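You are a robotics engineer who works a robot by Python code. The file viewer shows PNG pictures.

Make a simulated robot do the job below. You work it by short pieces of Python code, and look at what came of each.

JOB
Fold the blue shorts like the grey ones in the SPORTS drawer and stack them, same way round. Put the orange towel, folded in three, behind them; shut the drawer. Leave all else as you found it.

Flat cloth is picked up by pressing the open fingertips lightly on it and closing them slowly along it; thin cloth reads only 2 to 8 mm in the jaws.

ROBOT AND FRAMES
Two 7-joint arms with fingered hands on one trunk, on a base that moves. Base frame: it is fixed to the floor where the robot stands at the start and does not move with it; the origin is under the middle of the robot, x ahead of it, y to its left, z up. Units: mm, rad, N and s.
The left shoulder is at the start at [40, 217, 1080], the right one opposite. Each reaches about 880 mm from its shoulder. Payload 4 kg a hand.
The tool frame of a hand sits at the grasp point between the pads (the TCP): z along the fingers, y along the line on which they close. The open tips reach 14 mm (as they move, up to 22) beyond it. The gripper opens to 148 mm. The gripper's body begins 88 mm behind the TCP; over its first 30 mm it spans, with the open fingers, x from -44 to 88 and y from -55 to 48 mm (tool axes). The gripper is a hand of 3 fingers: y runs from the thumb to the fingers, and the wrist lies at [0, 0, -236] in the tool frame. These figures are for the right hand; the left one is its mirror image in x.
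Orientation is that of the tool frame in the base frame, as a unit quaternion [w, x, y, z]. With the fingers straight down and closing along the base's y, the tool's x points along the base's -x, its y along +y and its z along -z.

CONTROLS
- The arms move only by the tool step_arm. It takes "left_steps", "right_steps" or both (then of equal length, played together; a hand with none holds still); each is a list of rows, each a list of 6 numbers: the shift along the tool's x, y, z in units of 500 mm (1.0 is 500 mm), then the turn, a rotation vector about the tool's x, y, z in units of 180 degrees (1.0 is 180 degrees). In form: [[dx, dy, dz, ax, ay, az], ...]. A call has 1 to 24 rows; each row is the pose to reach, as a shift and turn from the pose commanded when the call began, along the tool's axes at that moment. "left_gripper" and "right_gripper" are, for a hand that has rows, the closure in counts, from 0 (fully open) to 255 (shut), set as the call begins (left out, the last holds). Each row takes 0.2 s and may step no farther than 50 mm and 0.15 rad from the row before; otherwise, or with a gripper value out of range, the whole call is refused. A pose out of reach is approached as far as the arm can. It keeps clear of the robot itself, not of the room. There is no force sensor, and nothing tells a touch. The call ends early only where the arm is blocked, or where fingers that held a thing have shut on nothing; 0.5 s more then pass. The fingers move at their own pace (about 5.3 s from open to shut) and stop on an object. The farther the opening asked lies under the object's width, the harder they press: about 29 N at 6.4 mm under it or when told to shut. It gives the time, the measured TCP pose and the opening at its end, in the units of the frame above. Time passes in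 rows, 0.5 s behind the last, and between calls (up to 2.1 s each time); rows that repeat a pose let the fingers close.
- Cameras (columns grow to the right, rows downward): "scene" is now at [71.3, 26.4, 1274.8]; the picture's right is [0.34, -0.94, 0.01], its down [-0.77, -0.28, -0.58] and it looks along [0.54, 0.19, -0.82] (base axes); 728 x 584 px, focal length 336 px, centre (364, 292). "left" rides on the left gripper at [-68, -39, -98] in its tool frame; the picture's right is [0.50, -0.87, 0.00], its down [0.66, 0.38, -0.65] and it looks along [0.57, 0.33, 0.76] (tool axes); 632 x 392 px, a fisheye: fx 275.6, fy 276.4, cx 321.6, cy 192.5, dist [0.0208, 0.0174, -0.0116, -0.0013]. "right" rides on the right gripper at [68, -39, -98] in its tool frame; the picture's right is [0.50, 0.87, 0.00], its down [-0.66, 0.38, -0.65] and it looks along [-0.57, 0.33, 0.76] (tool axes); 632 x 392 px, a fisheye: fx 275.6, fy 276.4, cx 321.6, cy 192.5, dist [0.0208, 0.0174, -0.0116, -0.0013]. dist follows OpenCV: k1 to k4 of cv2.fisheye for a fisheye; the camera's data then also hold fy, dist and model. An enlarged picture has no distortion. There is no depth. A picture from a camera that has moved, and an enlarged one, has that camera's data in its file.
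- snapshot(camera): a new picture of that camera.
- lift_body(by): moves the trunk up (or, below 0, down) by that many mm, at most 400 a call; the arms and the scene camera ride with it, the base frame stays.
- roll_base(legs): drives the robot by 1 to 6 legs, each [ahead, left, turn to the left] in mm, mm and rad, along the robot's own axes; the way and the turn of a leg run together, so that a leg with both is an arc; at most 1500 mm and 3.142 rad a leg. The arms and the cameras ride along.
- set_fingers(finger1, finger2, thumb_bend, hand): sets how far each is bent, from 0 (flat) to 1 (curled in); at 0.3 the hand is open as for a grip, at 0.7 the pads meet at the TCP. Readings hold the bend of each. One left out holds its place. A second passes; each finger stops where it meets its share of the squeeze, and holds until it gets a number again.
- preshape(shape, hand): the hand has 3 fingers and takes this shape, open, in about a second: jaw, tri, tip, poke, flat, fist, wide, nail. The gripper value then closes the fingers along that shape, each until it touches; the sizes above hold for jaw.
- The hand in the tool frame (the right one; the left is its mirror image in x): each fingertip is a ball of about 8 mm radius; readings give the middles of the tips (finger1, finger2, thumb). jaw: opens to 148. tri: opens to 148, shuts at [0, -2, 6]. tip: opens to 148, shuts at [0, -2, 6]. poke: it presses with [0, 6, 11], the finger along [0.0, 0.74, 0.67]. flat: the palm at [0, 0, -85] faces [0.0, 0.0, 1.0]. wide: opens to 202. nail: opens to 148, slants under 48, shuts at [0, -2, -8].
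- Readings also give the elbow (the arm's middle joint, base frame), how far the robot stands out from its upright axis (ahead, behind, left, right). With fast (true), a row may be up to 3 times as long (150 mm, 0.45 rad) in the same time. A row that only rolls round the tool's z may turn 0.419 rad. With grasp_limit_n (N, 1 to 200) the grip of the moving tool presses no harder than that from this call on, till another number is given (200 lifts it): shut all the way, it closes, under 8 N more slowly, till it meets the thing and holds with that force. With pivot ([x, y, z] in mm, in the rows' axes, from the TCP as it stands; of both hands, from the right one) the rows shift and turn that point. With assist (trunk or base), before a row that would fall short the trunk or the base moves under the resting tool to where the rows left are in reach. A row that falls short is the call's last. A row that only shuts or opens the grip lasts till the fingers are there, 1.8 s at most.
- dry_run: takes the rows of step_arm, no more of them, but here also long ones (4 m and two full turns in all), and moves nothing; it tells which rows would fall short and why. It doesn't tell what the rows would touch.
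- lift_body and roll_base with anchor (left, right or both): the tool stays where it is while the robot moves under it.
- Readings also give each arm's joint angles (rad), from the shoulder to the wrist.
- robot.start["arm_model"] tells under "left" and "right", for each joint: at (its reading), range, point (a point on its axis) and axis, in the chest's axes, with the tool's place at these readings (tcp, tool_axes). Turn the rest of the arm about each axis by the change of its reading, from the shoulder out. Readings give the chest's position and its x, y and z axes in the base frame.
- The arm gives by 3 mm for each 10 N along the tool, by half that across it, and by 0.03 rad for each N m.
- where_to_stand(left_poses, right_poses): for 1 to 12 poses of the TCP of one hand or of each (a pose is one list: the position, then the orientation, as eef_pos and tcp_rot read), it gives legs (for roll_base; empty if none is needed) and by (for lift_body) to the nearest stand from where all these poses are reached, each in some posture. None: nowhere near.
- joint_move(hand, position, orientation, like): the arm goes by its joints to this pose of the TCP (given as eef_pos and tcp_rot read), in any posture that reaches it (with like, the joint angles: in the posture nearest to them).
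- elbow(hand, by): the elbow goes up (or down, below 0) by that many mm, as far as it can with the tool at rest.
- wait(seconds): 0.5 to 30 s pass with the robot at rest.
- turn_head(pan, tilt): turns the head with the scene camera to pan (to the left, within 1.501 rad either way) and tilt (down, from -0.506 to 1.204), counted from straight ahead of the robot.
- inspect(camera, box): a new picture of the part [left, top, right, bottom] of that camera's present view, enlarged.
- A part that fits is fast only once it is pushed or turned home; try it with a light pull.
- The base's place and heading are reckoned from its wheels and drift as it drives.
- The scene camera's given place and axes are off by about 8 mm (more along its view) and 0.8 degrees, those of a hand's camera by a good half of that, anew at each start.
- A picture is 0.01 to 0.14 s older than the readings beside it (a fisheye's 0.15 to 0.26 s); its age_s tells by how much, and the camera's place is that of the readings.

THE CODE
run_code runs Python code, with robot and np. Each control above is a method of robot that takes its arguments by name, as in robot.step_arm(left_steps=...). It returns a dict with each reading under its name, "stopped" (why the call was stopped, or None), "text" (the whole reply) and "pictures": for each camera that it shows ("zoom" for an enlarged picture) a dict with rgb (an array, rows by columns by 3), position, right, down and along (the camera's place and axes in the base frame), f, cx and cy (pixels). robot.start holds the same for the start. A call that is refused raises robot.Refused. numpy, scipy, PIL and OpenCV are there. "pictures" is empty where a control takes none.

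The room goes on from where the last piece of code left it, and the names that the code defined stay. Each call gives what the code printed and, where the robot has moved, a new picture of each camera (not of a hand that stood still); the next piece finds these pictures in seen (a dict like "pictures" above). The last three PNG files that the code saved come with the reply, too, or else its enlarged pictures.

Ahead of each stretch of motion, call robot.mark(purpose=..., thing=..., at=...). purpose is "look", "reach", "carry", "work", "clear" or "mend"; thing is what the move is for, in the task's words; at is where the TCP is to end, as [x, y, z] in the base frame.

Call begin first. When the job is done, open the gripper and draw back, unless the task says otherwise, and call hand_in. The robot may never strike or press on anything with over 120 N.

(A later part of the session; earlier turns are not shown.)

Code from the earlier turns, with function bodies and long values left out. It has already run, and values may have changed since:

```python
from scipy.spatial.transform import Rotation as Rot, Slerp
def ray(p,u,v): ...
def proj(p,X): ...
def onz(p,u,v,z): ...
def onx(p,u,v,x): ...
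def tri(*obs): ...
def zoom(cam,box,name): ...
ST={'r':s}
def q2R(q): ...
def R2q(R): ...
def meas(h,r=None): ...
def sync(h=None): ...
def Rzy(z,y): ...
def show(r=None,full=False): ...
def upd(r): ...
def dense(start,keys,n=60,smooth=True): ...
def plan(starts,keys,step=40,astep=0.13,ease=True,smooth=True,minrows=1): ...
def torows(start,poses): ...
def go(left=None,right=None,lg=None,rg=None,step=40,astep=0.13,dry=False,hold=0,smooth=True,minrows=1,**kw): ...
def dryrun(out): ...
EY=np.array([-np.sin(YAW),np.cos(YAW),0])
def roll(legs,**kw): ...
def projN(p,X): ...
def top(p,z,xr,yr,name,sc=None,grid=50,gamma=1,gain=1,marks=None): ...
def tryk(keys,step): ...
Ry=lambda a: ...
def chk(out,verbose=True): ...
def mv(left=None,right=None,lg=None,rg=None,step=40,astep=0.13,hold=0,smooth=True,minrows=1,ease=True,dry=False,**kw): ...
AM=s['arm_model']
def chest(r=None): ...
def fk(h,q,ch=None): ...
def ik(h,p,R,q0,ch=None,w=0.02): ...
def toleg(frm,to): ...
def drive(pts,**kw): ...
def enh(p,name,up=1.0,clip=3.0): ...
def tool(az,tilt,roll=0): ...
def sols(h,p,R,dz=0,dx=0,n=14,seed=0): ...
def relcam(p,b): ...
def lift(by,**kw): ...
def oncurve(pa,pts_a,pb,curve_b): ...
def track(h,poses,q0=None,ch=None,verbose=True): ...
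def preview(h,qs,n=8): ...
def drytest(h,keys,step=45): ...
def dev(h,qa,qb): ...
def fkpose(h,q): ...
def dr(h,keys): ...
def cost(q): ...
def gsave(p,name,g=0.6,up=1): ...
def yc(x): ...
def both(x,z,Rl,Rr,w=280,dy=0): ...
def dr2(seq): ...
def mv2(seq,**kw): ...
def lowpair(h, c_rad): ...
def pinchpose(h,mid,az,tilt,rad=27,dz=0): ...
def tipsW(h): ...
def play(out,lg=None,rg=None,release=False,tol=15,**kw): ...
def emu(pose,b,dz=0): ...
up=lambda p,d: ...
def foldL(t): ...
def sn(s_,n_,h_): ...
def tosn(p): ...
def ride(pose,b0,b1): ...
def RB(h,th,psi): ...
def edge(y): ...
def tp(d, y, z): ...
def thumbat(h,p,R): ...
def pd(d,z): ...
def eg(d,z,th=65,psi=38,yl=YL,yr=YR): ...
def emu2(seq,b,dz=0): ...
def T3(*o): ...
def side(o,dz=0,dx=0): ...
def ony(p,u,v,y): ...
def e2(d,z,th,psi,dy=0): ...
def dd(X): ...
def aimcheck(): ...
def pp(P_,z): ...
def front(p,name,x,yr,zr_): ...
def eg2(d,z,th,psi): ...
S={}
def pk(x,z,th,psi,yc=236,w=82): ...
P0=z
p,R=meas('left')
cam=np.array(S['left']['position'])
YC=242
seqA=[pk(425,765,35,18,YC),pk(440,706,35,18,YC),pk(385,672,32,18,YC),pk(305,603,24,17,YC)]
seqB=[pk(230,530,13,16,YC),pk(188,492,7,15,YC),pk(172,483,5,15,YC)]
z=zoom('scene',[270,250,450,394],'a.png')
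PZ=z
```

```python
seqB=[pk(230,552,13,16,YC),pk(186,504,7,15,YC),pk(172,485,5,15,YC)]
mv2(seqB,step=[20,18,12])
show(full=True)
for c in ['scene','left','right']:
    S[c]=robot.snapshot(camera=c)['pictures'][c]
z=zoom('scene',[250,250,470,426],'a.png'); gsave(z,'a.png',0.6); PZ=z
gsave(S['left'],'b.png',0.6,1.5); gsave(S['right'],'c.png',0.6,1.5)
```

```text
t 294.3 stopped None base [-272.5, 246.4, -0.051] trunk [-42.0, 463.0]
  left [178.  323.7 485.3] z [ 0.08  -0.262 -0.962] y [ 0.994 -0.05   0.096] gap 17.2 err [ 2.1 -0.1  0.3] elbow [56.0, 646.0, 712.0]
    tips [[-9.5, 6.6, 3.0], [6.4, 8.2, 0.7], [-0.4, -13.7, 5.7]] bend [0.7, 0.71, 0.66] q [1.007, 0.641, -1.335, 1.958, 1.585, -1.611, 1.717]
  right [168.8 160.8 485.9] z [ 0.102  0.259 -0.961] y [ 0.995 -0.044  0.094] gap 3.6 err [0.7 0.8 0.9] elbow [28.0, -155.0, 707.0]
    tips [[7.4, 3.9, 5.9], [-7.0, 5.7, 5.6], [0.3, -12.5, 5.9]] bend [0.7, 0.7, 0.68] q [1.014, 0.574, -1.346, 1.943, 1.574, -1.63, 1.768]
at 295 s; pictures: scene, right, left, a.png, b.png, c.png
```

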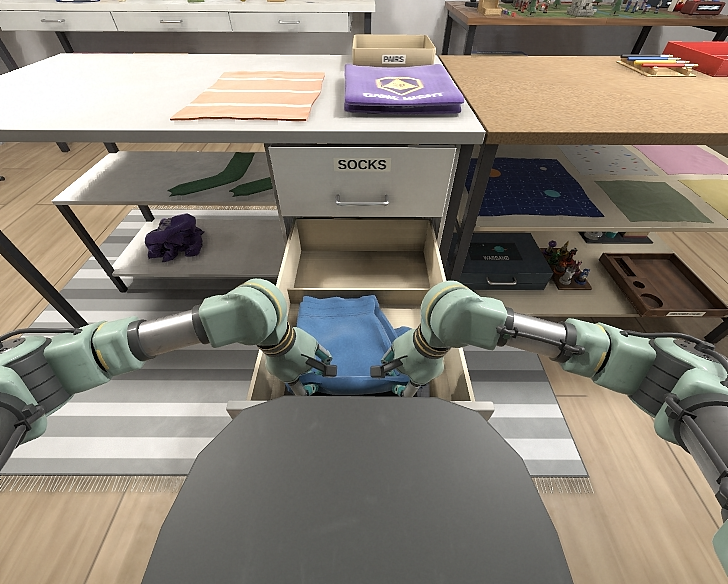

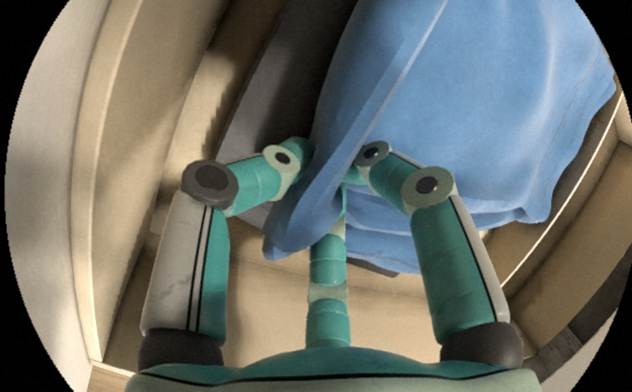

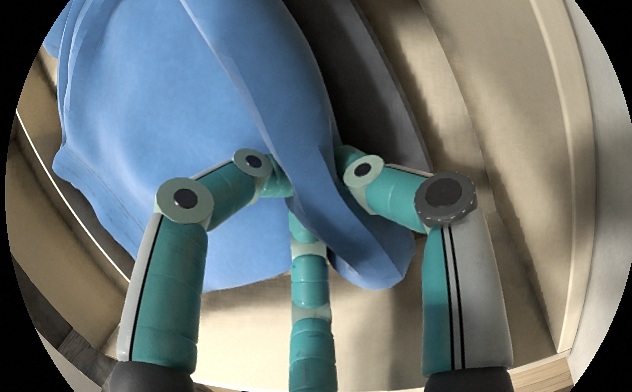

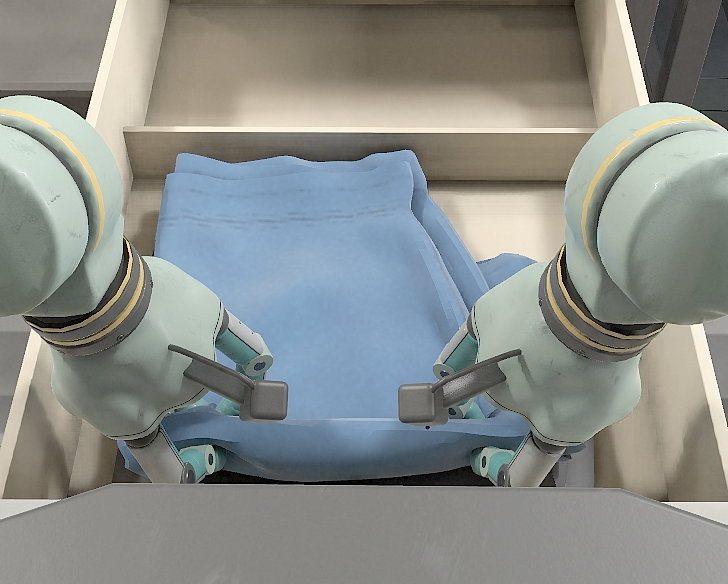

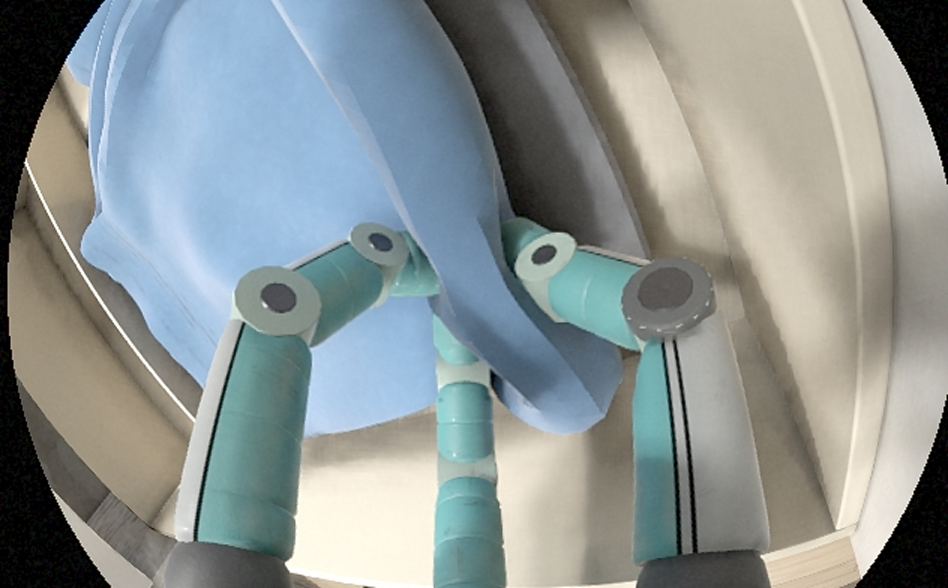

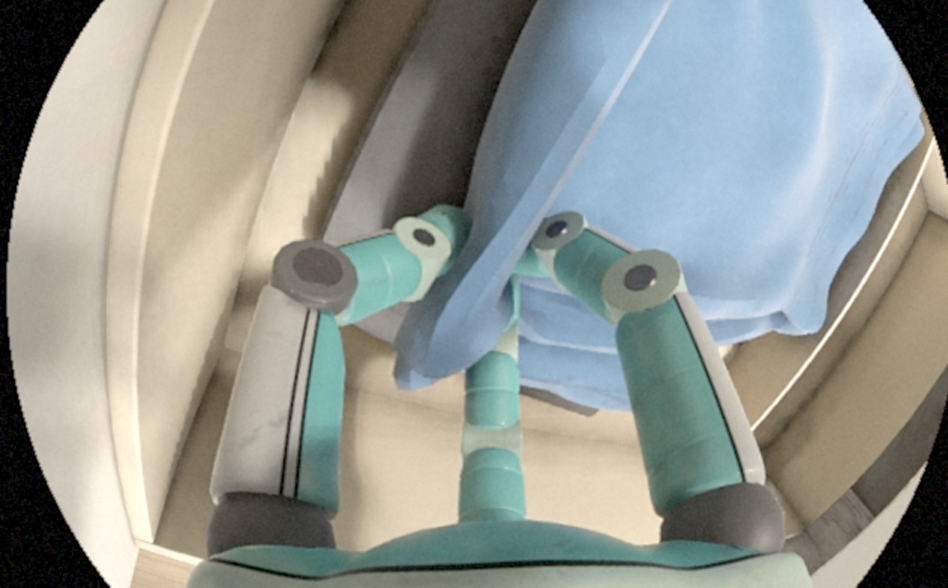

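```python
for uv in [(520,5),(590,120),(635,220)]: print('greyL',onz(S['left'],uv[0]/1.5,uv[1]/1.5,442).round())
for uv in [(432,5),(370,120),(325,215)]: print('greyR',onz(S['right'],uv[0]/1.5,uv[1]/1.5,442).round())
for uv in [(178,154),(290,157),(412,151),(168,175),(155,255),(535,262)]: print('blue',onz(PZ,*uv,463).round())
for uv in [(760,5),(850,170),(858,300),(850,450)]: print('panel top L',onz(S['left'],uv[0]/1.5,uv[1]/1.5,560).round(),onx(S['left'],uv[0]/1.5,uv[1]/1.5,88).round())
top(S['left'],445,(50,450),(100,450),'a.png',gamma=0.6)
top(S['right'],445,(50,450),(20,370),'b.png',gamma=0.6)
```

```text
greyL [131. 257. 442.]
greyL [130. 304. 442.]
greyL [132. 345. 442.]
greyR [124. 230. 442.]
greyR [121. 184. 442.]
greyR [118. 145. 442.]
blue [422. 366. 463.]
blue [415. 282. 463.]
blue [417. 189. 463.]
blue [401. 372. 463.]
blue [326. 375. 463.]
blue [307. 112. 463.]
panel top L [111. 287. 560.] [ 88. 289. 512.]
panel top L [108. 302. 560.] [ 88. 320. 526.]
panel top L [109. 316. 560.] [ 88. 352. 521.]
panel top L [110. 342. 560.] [ 88. 416. 517.]
at 295 s; pictures: a.png, b.png
```

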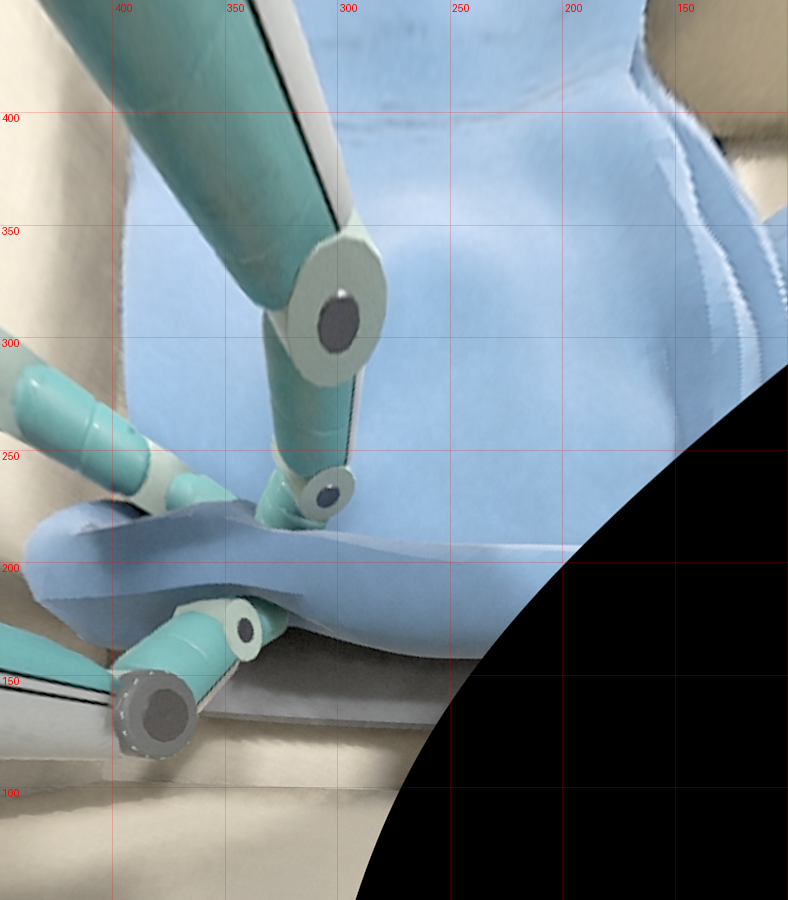

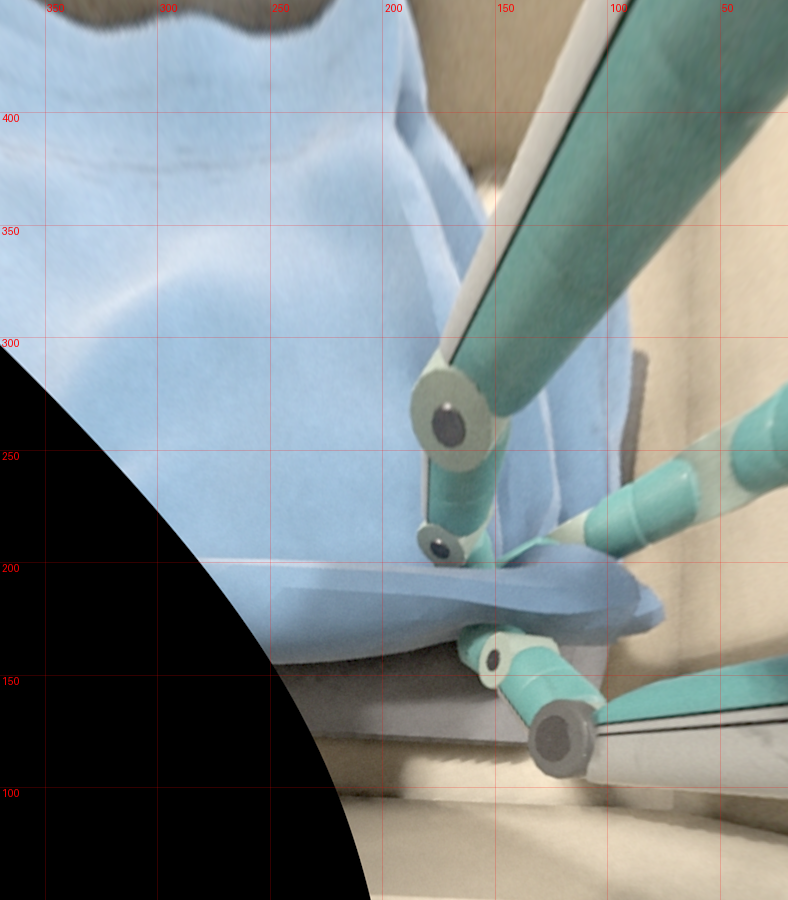

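```python
robot.mark(purpose='clear',thing='blue shorts',at=[185,242,640])
mv2([pk(172,499,4,15,YC)],lg=115,rg=115,minrows=10,ease=False,release=True)
show()
mv2([pk(173,545,4,15,YC),pk(190,640,10,16,YC,w=90)],step=[18,30],release=True)
show()
```

```text
t 298.5 stopped None base [-272.5, 246.4, -0.051] trunk [-42.0, 463.0]
  left [174.7 325.  502.5] z [ 0.06  -0.26  -0.964] y [ 0.996 -0.05   0.075] gap 81.2 err [-1.2  1.2  3.5] elbow [61.0, 648.0, 725.0]
  right [165.7 158.9 502.4] z [ 0.075  0.251 -0.965] y [ 0.997 -0.045  0.065] gap 81.2 err [-2.4 -1.1  3.4] elbow [33.0, -156.0, 717.0]
t 300.5 stopped None base [-272.5, 246.4, -0.051] trunk [-42.0, 463.0]
  left [192.6 332.1 643.9] z [ 0.156 -0.283 -0.946] y [ 0.983 -0.046  0.176] gap 81.2 err [-1.7  1.2  3.9] elbow [82.0, 664.0, 816.0]
  right [183.7 150.2 643.9] z [ 0.179  0.269 -0.946] y [ 0.984 -0.048  0.172] gap 81.2 err [-2.  -0.9  3.9] elbow [56.0, -174.0, 812.0]
at 300 s; pictures: scene, right, left
```

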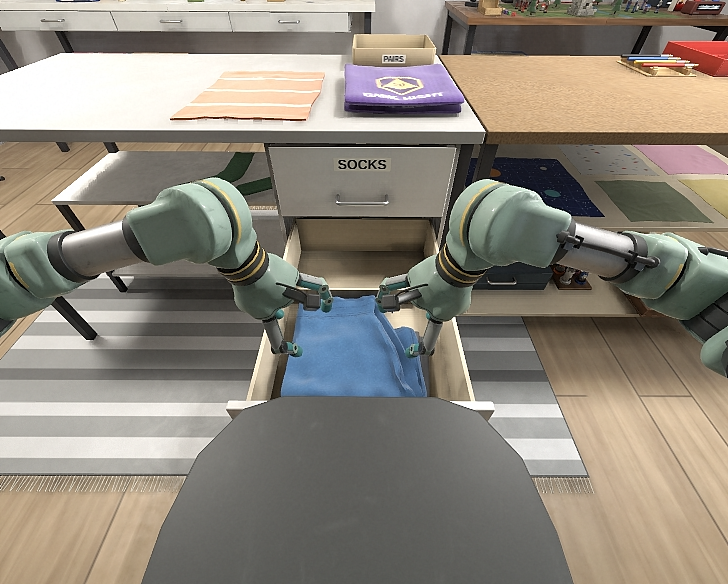

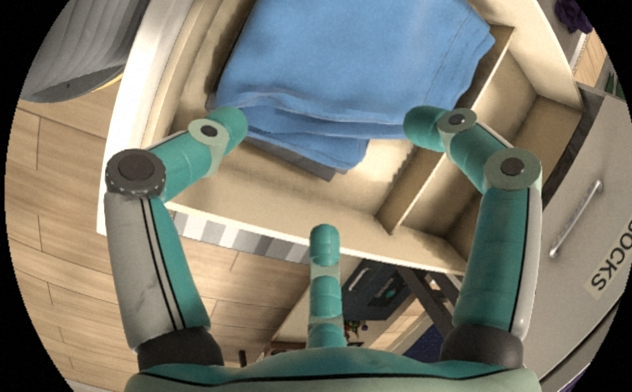

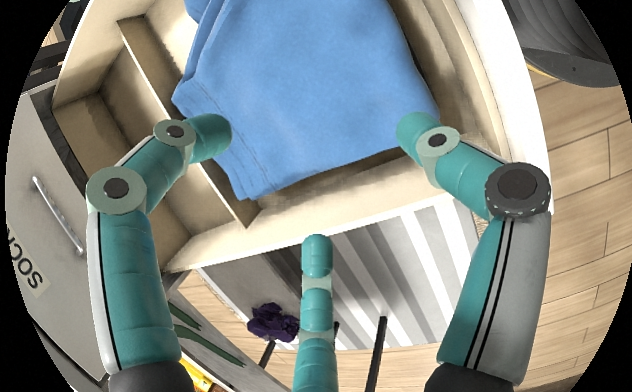

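```python
for c in ['scene','left','right']:
    S[c]=robot.snapshot(camera=c)['pictures'][c]
a=top(S['left'],465,(50,480),(20,450),None,gamma=0.8)
top(S['left'],465,(50,480),(20,450),'a.png',gamma=0.8)
top(S['right'],465,(50,480),(20,450),'b.png',gamma=0.8)
z=zoom('scene',[250,250,470,426],'c.png'); gsave(z,'c.png',0.7); PZ=z
```

```text
at 300 s; pictures: a.png, b.png, c.png
```

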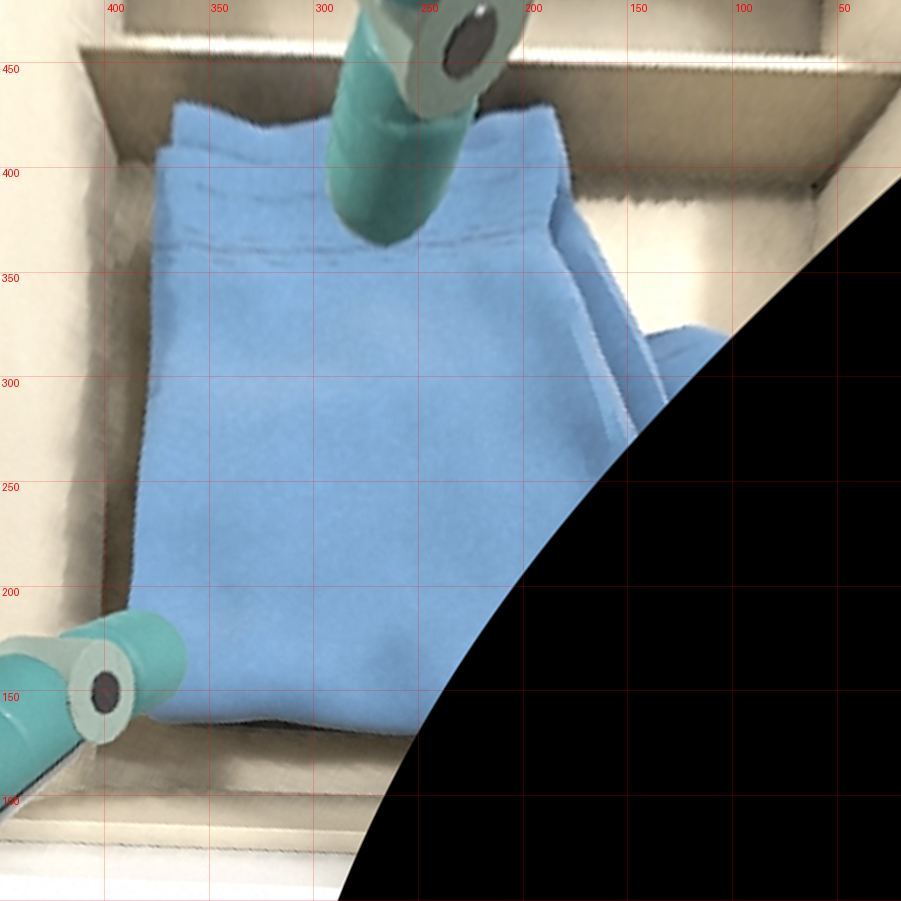

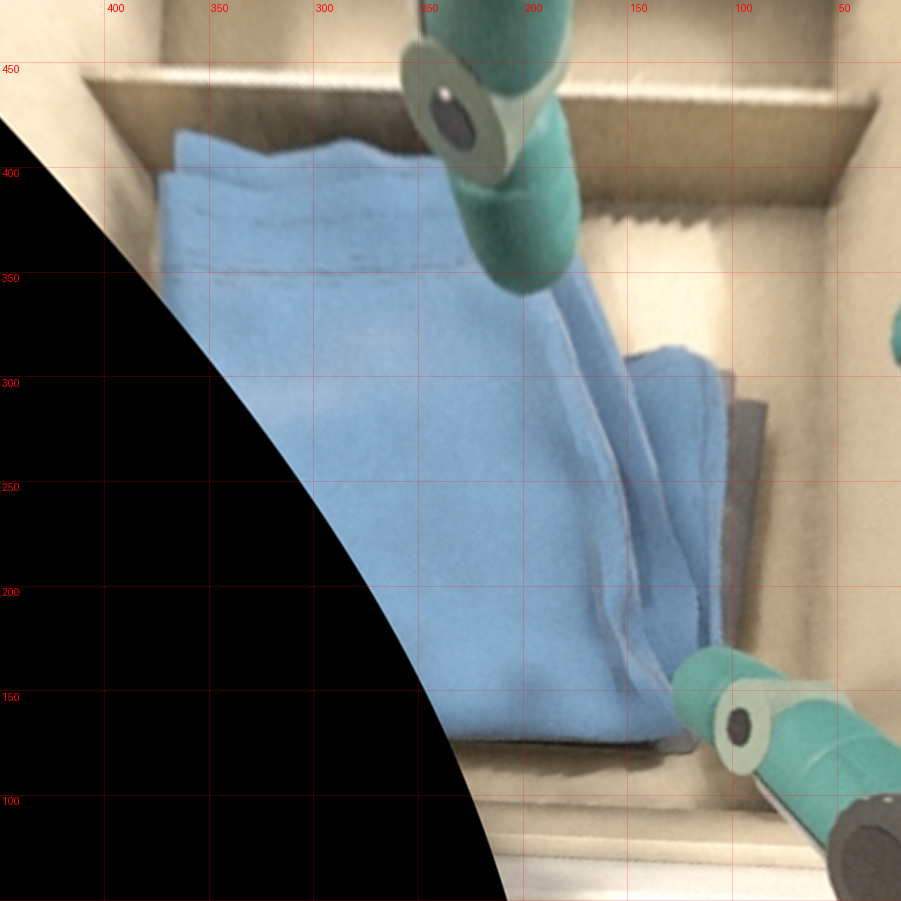

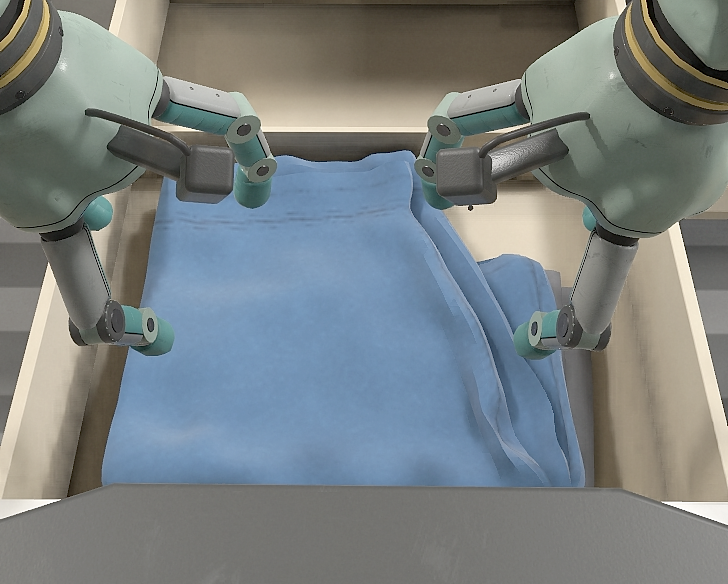

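```python
for h in ('left','right'):
    print(h,np.array(AM[h]['range']).round(2).tolist())
q=np.array(ST['r']['left_joint angles']); a,B,pts,axs=fk('left',q); print(pts.round())
for q4 in (0.2,0.5,1,1.5,2,2.1,2.2,2.3):
    q2=q.copy(); q2[3]=q4; a,B,pts,axs=fk('left',q2); w=a-B[:,2]*236; print(q4,np.linalg.norm(w-pts[1]).round())
z=zoom('scene',[160,40,340,150],'a.png'); PT=z
z=zoom('scene',[260,130,470,320],'b.png'); PD=z
```

```text
left [[-1.15, 2.97], [-0.4, 2.57], [-2.57, 2.57], [0.03, 2.51], [-2.86, 2.86], [-2.86, 2.86], [-3.0, 3.0]]
right [[-1.15, 2.97], [-0.4, 2.57], [-2.57, 2.57], [0.03, 2.51], [-2.86, 2.86], [-2.86, 2.86], [-3.0, 3.0]]
[[-201.  393.  867.]
 [-198.  463.  867.]
 [-113.  530.  848.]
 [ 103.  663.  806.]
 [ 146.  580.  821.]
 [ 174.  397.  858.]
 [ 182.  382.  806.]]
0.2 646.0
0.5 638.0
1 595.0
1.5 515.0
2 405.0
2.1 380.0
2.2 354.0
2.3 327.0
at 300 s; pictures: a.png, b.png
```

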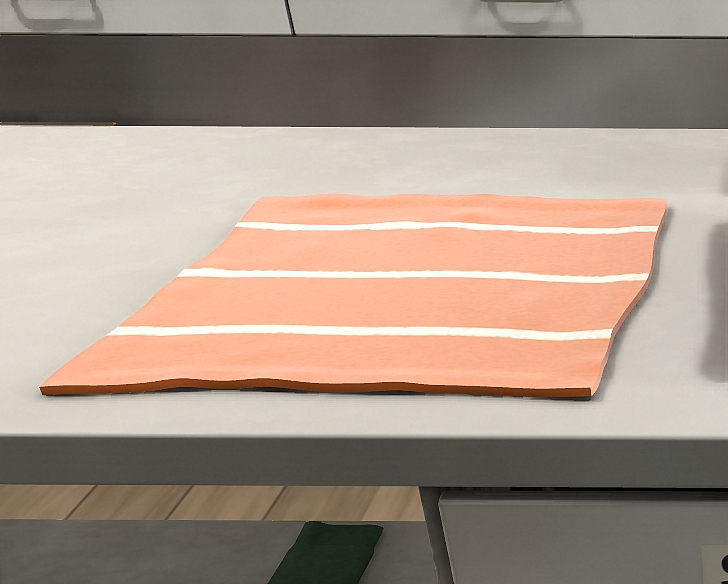

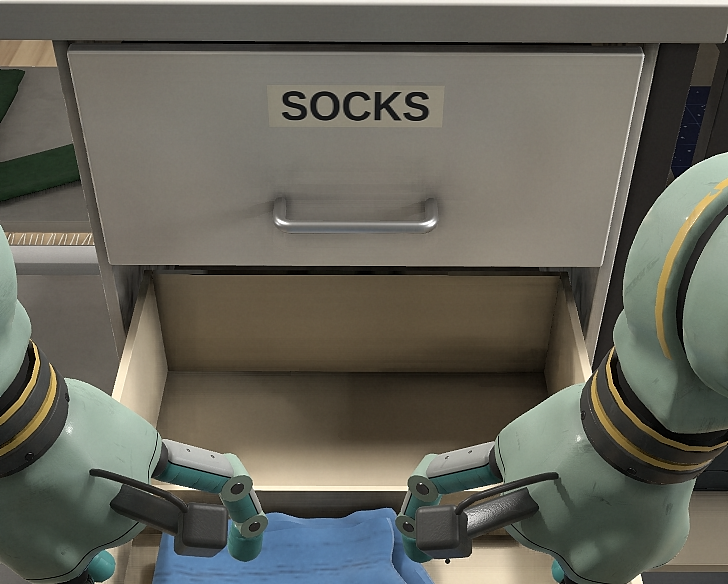

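```python
for n,uv in [('NL',(40,388)),('NR',(591,389)),('FL',(260,198)),('FR',(667,201))]: print(n,dd(onz(PT,*uv,803)))
print('edge',onz(PT,10,435,799).round(),onz(PT,720,438,799).round())
print('back L',tri((P0,199,98),(PD,168,371)),onz(PD,168,371,424).round(),'back R',tri((P0,513,101),(PD,544,372)),onz(PD,544,372,424).round())
print('back top',onx(PD,157,275,652).round(),onx(PD,560,277,633).round())
print('socks bottom',onx(PD,108,265,590).round(),onx(PD,603,267,570).round())
print('handle',onx(PD,280,227,550).round(),onx(PD,432,228,544).round())
for h in ('left','right'): print(h,ST['r'][h+'_fingertips'],ST['r'][h+'_bend'])
```

```text
NL (array([659., 636., 803.]), 67)
NR (array([642., 333., 803.]), 65)
FL (array([1050.,  609.,  803.]), 458)
FR (array([1026.,  303.,  803.]), 450)
edge [603. 634. 799.] [580. 262. 799.]
back L (array([665.024, 398.824, 412.193]), [0.6, 0.6]) [650. 395. 424.] back R (array([633.228,  22.603, 421.618]), [0.1, 0.1]) [630.  23. 424.]
back top [652. 391. 535.] [633.  22. 533.]
socks bottom [590. 419. 588.] [570.   5. 585.]
handle [550. 272. 643.] [544. 154. 643.]
left [[-41.8, 24.1, 6.4], [41.5, 24.0, 6.4], [0.0, -49.2, 5.3]] [0.48, 0.48, 0.48]
right [[42.7, 24.1, 5.7], [-41.8, 24.2, 5.2], [0.6, -49.5, 5.7]] [0.48, 0.48, 0.48]
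at 300 s; pictures: none, as the robot has not moved
```

```python
YAW=np.degrees(-0.048)
def pp(h,mid,th=0,tilt=32,rad=11):
    R=Rot.from_rotvec(-np.radians(th)*EY)*tool((90 if h=='right' else -90)+YAW,tilt,60 if h=='right' else -60)
    return np.array(mid,float)-R.apply(lowpair(h,rad)),R
def pp2(d,z,th,yc=735,w=127,tilt=32,rad=11):
    c=tp(d,yc,z); return pp('left',c+w*EY,th,tilt,rad),pp('right',c-w*EY,th,tilt,rad)
p,R=pp('right',[0,0,0],0,32,32.5)
print([ (p+R.apply([a*32.5,b*32.5,6])).round(1) for a,b in((.866,.5),(-.866,.5),(0,-1))])
plan1=[pp2(70,900,4,490),pp2(70,807,4,490),pp2(200,1050,25,500),pp2(290,1215,45,560),pp2(300,1200,45,735),pp2(160,1040,25),pp2(30,925,0),pp2(90,890,0),pp2(150,820,0),pp2(150,880,0),pp2(275,850,0),pp2(275,807,-3),pp2(170,915,10),pp2(40,825,20)]
for B in ([265,760,-0.048],[240,750,-0.048]):
  for dz in (200,260,320):
    print(B,dz,dr2(emu2(plan1[:7],B,dz)),dr2(emu2(plan1[6:],B,dz)))
```

```text
[array([ 2. , 41.3, 25.8]), array([28.1, -1.4,  0. ]), array([-28.1,   1.4,  -0. ])]
[265, 760, -0.048] 200 ['every row is in reach'] ['left hand would fall short: row 8 (row 8: joint 4 at its end (1 is at the shoulder); short by 7.0 mm and 0.017 rad; the last pose is in reach with the trunk moved by 50.0', 'right hand would fall short: row 8 (row 8: joint 4 at its end (1 is at the shoulder); short by 5.0 mm and 0.0 rad; the last pose is in reach with the trunk moved by 50.0 ']
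[265, 760, -0.048] 260 ['every row is in reach'] ['every row is in reach']
[265, 760, -0.048] 320 ['every row is in reach'] ['every row is in reach']
[240, 750, -0.048] 200 ['every row is in reach'] ['every row is in reach']
[240, 750, -0.048] 260 ['every row is in reach'] ['every row is in reach']
[240, 750, -0.048] 320 ['every row is in reach'] ['every row is in reach']
at 300 s; pictures: scene
```

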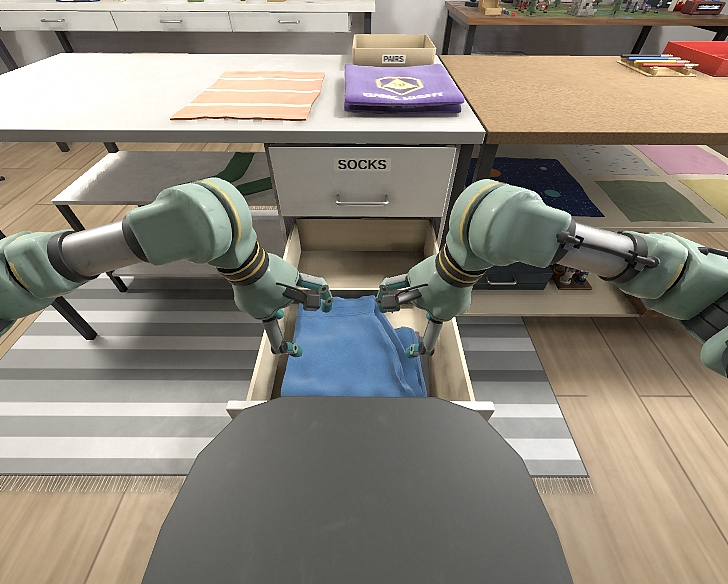

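```python
robot.mark(purpose='reach',thing='orange towel',at=[660,490,812])
lift(280)
drive([[-255,735,-0.048],[250,757,-0.048]])
sync(); show(full=True)
```

```text
[[ -6.697 488.868   0.003]
 [503.363  46.205   0.   ]]
t 310.9 stopped None base [262.2, 758.0, -0.052] trunk [-322.0, 183.0]
  left [724.4 840.9 925.4] z [ 0.156 -0.283 -0.946] y [ 0.983 -0.046  0.176] gap 81.4 err [0. 0. 0.] elbow [618.0, 1167.0, 1088.0]
    tips [[-41.8, 24.1, 6.4], [41.5, 24.0, 6.4], [0.0, -49.2, 5.3]] bend [0.48, 0.48, 0.48] q [1.33, 0.686, -1.283, 2.032, 1.923, -1.758, 1.829]
  right [714.4 658.9 926. ] z [ 0.181  0.267 -0.947] y [ 0.984 -0.051  0.174] gap 81.2 err [0. 0. 0.] elbow [590.0, 340.0, 1084.0]
    tips [[42.7, 24.1, 5.7], [-41.8, 24.2, 5.2], [0.6, -49.5, 5.7]] bend [0.48, 0.48, 0.48] q [1.326, 0.611, -1.278, 2.016, 1.916, -1.789, 1.892]
at 311 s; pictures: scene, right, left
```

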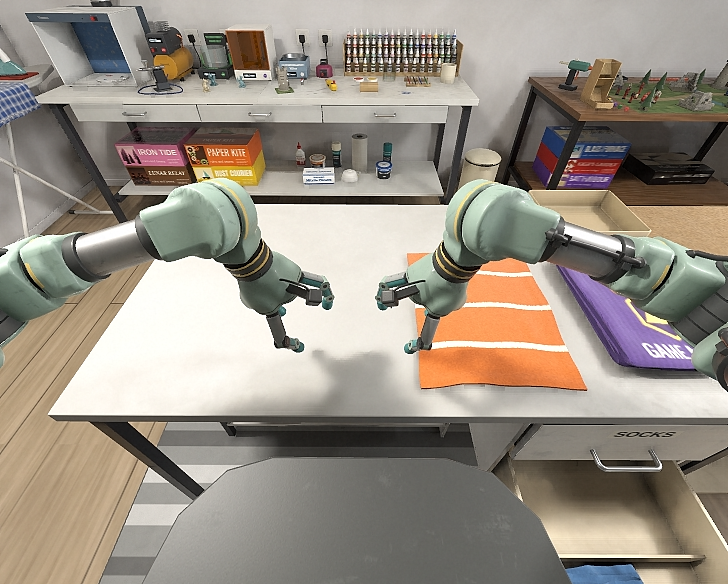

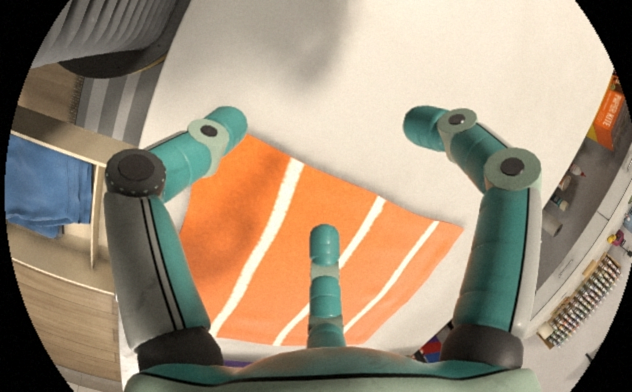

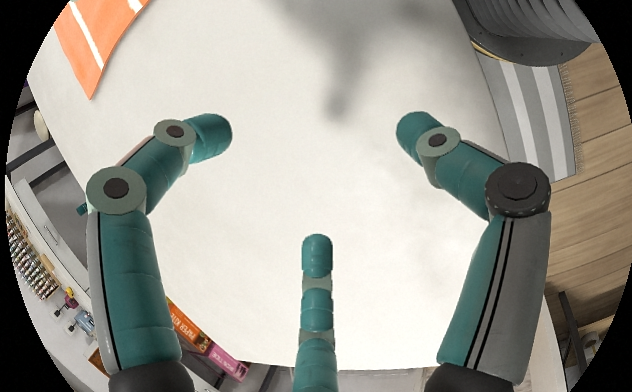

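```python
z=zoom('scene',[400,290,620,440],'a.png'); PT=z
top(z,803,(560,800),(280,700),'b.png')
sc=robot.snapshot(camera='scene')['pictures']['scene']
for uv in [(60,415),(200,416),(360,416),(600,418)]: print(dd(onz(sc,*uv,799)))
```

```text
(array([ 637., 1266.,  799.]), 14)
(array([ 622., 1024.,  799.]), 12)
(array([608., 748., 799.]), 11)
(array([584., 337., 799.]), 6)
at 311 s; pictures: a.png, b.png
```

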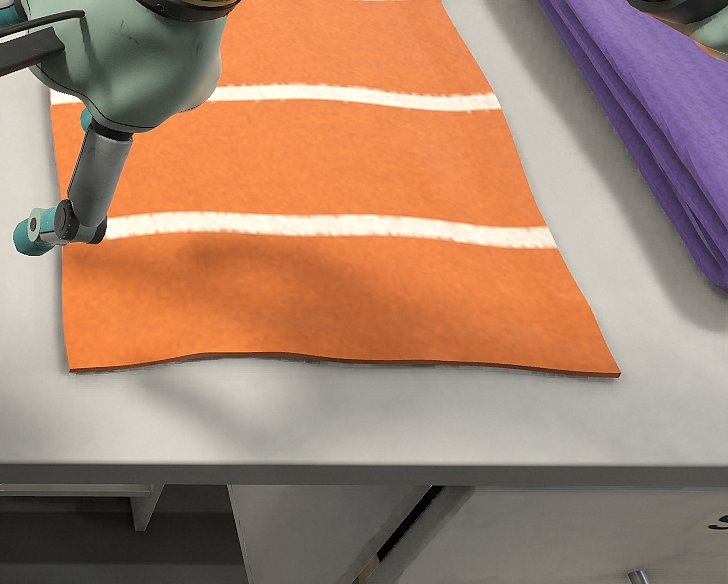

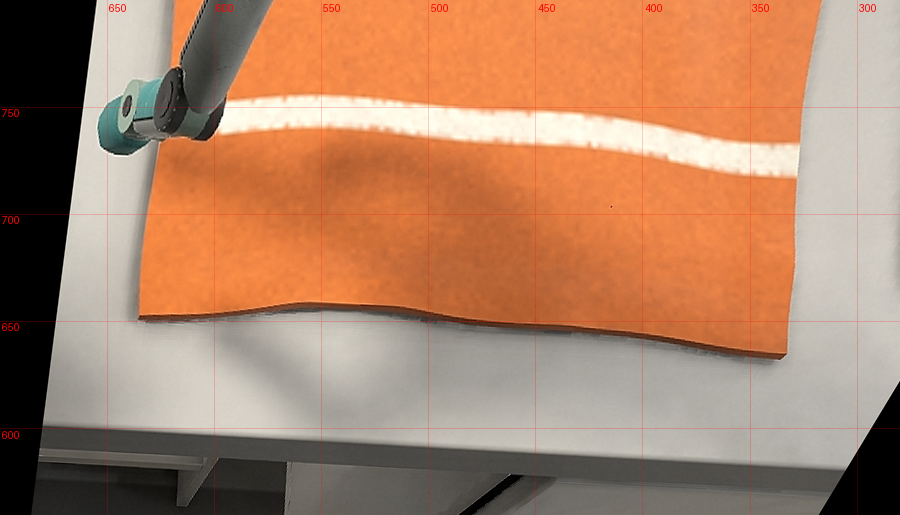

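```python
ML=np.array([674,610,0.]); MR=np.array([657,358,0.])
robot.mark(purpose='reach',thing='orange towel, near corners',at=[666,484,812])
mv(left=[pp('left',ML+[8,70,900],6,25,32.5),pp('left',ML+[0,0,850],4,32,32.5)],right=[pp('right',MR+[8,80,905],6,25,32.5),pp('right',MR+[0,0,850],4,32,32.5)],lg=170,rg=170,step=[35,22])
show(full=True)
for c in ['scene','left','right']:
    S[c]=robot.snapshot(camera=c)['pictures'][c]
print(tipsW('left').round(),tipsW('right').round())
top(S['left'],803,(570,790),(500,720),'a.png',marks=tipsW('left'))
top(S['right'],803,(560,780),(250,470),'b.png',marks=tipsW('right'))
```

```text
t 313.8 stopped None base [261.8, 758.0, -0.052] trunk [-322.0, 183.0]
  left [670.3 599.6 863.7] z [ 0.036 -0.534 -0.845] y [ 0.823 -0.464  0.328] gap 49.1 err [-2.2  0.1  0. ] elbow [638.0, 994.0, 984.0]
    tips [[-27.9, 15.9, 5.8], [28.1, 15.6, 5.7], [0.3, -31.8, 6.3]] bend [0.57, 0.57, 0.57] q [1.07, 0.178, -1.251, 1.792, 1.587, -1.553, 1.384]
  right [654.1 367.6 863.6] z [ 0.086  0.525 -0.846] y [0.863 0.385 0.327] gap 48.2 err [-2.5 -1.  -0.1] elbow [379.0, 193.0, 1078.0]
    tips [[28.2, 15.5, 5.9], [-28.2, 16.2, 6.2], [-0.3, -32.0, 5.5]] bend [0.57, 0.57, 0.57] q [0.827, 1.283, -0.935, 1.686, 2.344, -1.541, 0.164]
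[[668. 569. 876.]
 [699. 609. 852.]
 [645. 611. 848.]] [[654. 398. 876.]
 [683. 356. 852.]
 [627. 358. 848.]]
Traceback (most recent call last):
  File "code143", line 9, in <module>
    top(S['left'],803,(570,790),(500,720),'a.png',marks=tipsW('left'))
    ~~~^^^^^^^^^^^^^^^^^^^^^^^^^^^^^^^^^^^^^^^^^^^^^^^^^^^^^^^^^^^^^^^
  File "code14", line 22, in top
    for m in marks or []:
             ^^^^^^^^^^^
ValueError: The truth value of an array with more than one element is ambiguous. Use a.any() or a.all()
at 314 s; pictures: scene, right, left
```

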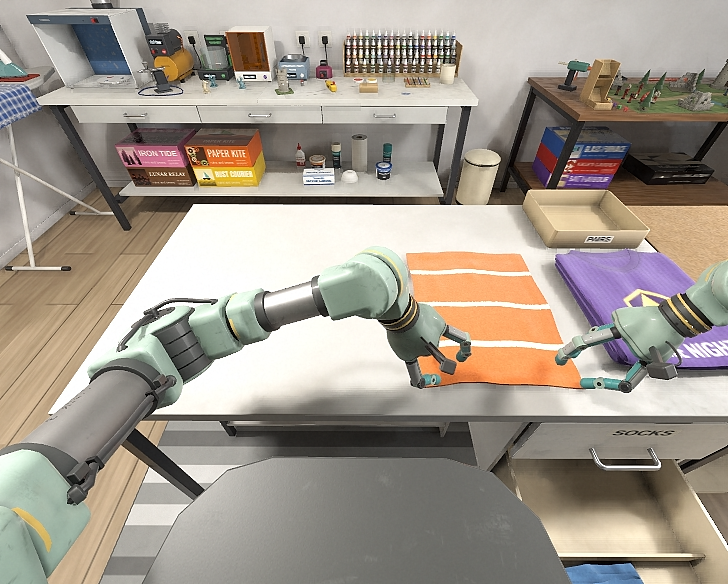

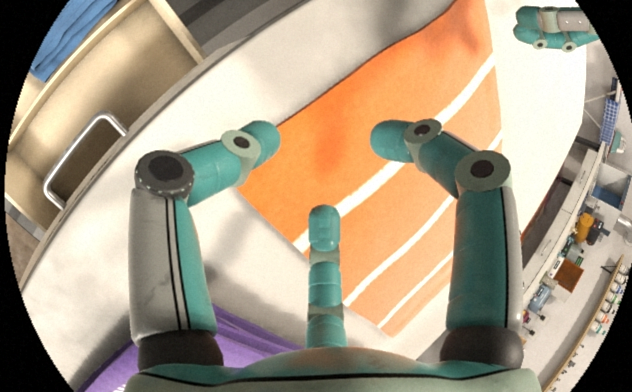

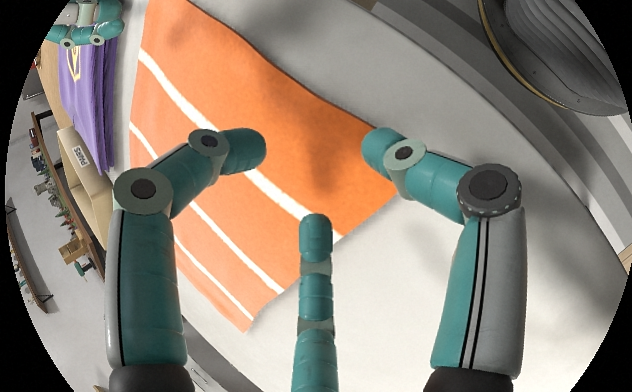

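```python
top(S['left'],803,(570,790),(500,720),'a.png',marks=list(tipsW('left')))
_=top(S['right'],803,(560,780),(250,470),'b.png',marks=list(tipsW('right')))
```

```text
at 314 s; pictures: a.png, b.png
```

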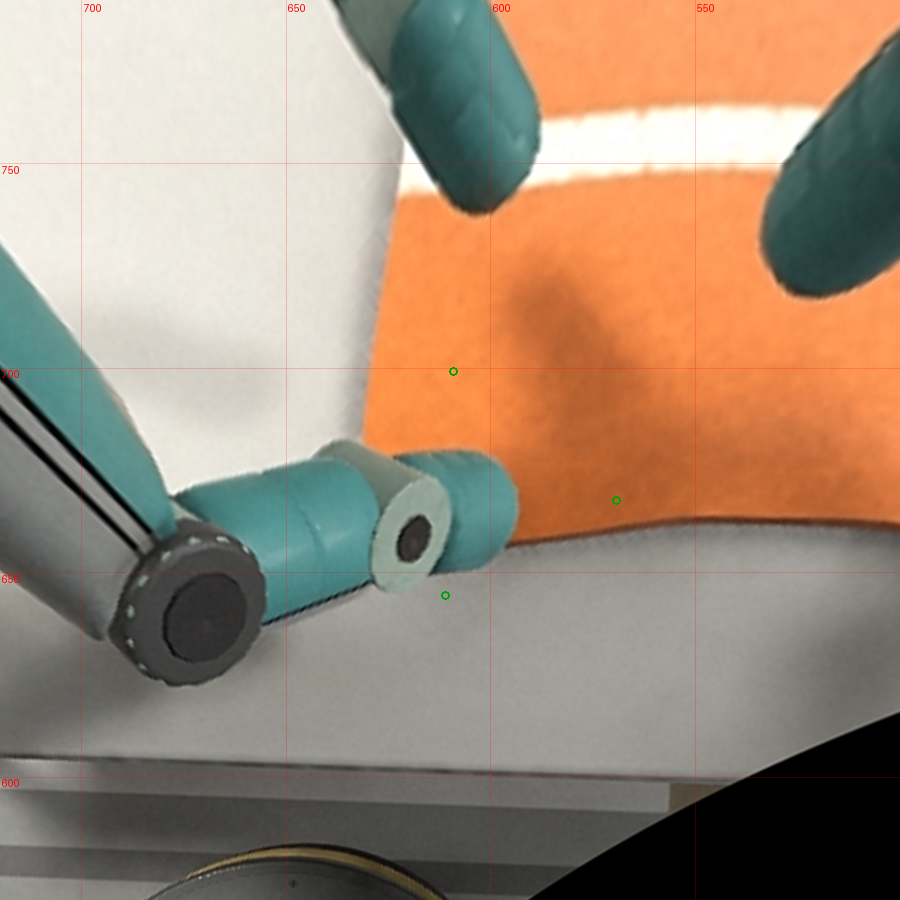

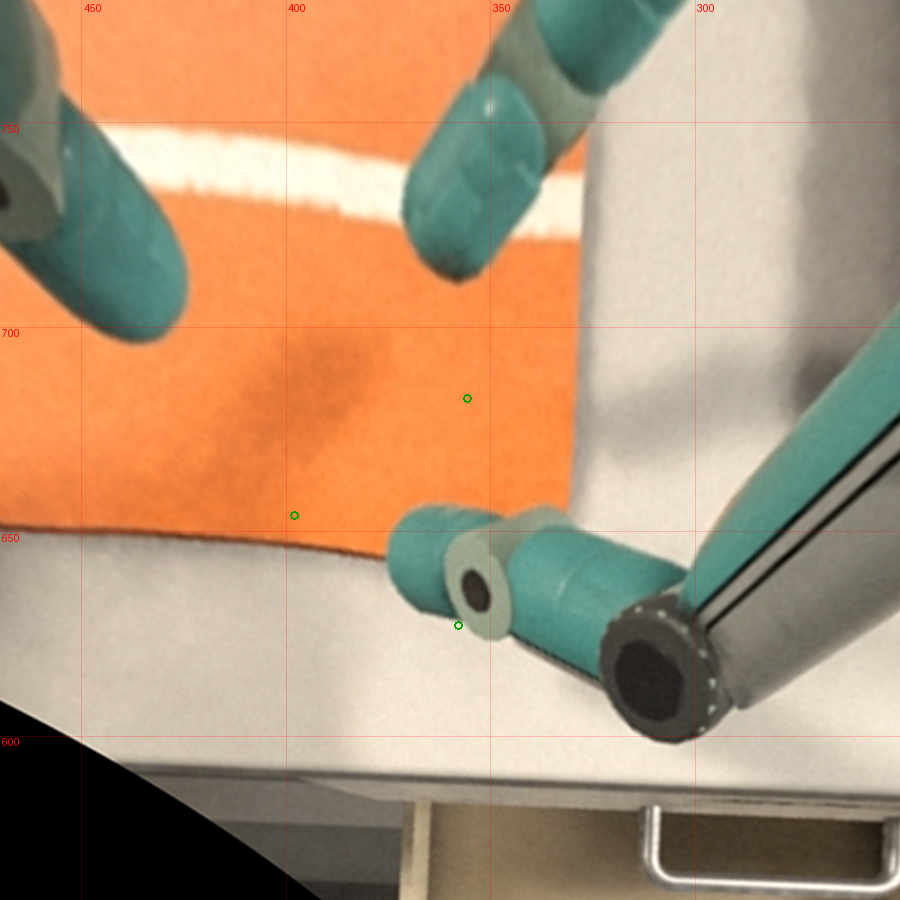

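```python
def edge(y): return 611+0.048*(y-800)
ML=np.array([677,609,0.]); MR=np.array([664,356,0.])
mv(left=[pp('left',ML+[0,0,818],4,32,32),pp('left',ML+[0,0,806],4,32,32)],right=[pp('right',MR+[0,0,818],4,32,32),pp('right',MR+[0,0,806],4,32,32)],step=[16,6])
print(tipsW('left').round(),tipsW('right').round())
mv(left=[pp('left',ML+[0,0,806],4,32,12)],right=[pp('right',MR+[0,0,806],4,32,12)],lg=255,rg=255,minrows=6,ease=False,hold=3)
show(full=True)
print(tipsW('left').round(),tipsW('right').round())
```

```text
[[670. 569. 837.]
 [703. 608. 813.]
 [648. 610. 811.]] [[661. 396. 836.]
 [689. 353. 812.]
 [634. 356. 810.]]
t 318.0 stopped None base [261.8, 758.1, -0.052] trunk [-322.0, 183.0]
  left [674.9 606.7 817. ] z [ 0.038 -0.537 -0.843] y [ 0.824 -0.46   0.331] gap 0.0 err [-1.4 -0.4  2.8] elbow [619.0, 1000.0, 953.0]
    tips [[-7.4, 1.0, 6.1], [8.7, 9.7, 6.7], [0.2, -4.9, 4.7]] bend [0.7, 0.68, 0.7] q [0.963, 0.192, -1.246, 1.737, 1.492, -1.494, 1.265]
  right [662.4 358.2 816.4] z [ 0.09   0.528 -0.845] y [0.863 0.382 0.331] gap 2.3 err [-1.1  0.3  2.2] elbow [387.0, 200.0, 1057.0]
    tips [[7.1, 6.1, 6.5], [-7.5, 7.7, 5.4], [-0.1, -7.8, 4.4]] bend [0.68, 0.69, 0.69] q [0.752, 1.225, -0.944, 1.569, 2.297, -1.475, 0.028]
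[[672. 598. 815.]
 [688. 605. 811.]
 [671. 607. 811.]] [[665. 369. 816.]
 [673. 358. 811.]
 [656. 357. 810.]]
at 318 s; pictures: scene, right, left
```

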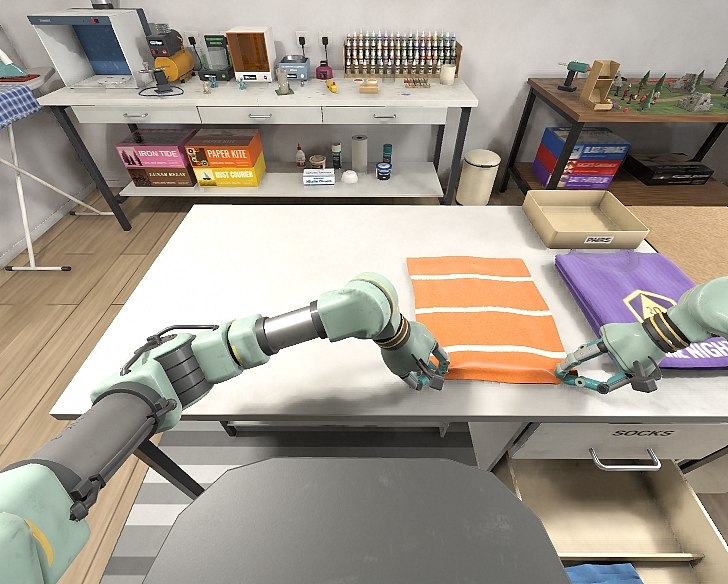

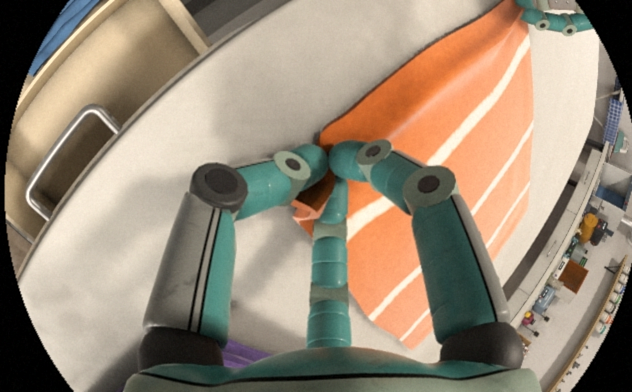

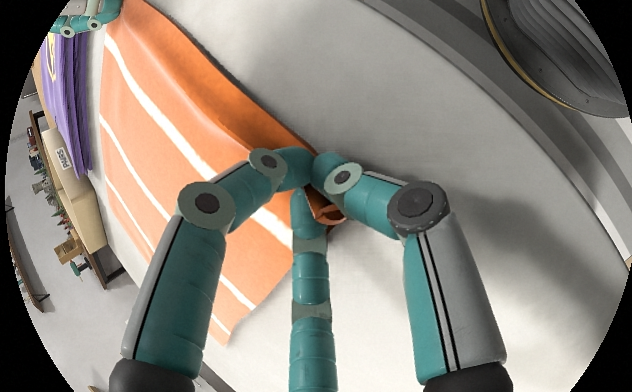

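```python
z=zoom('left',[250,110,400,250],'a.png'); gsave(z,'a.png',0.6)
z=zoom('right',[250,110,400,250],'b.png'); gsave(z,'b.png',0.7)
z=zoom('scene',[400,320,610,410],'c.png')
```

```text
at 318 s; pictures: a.png, b.png, c.png
```

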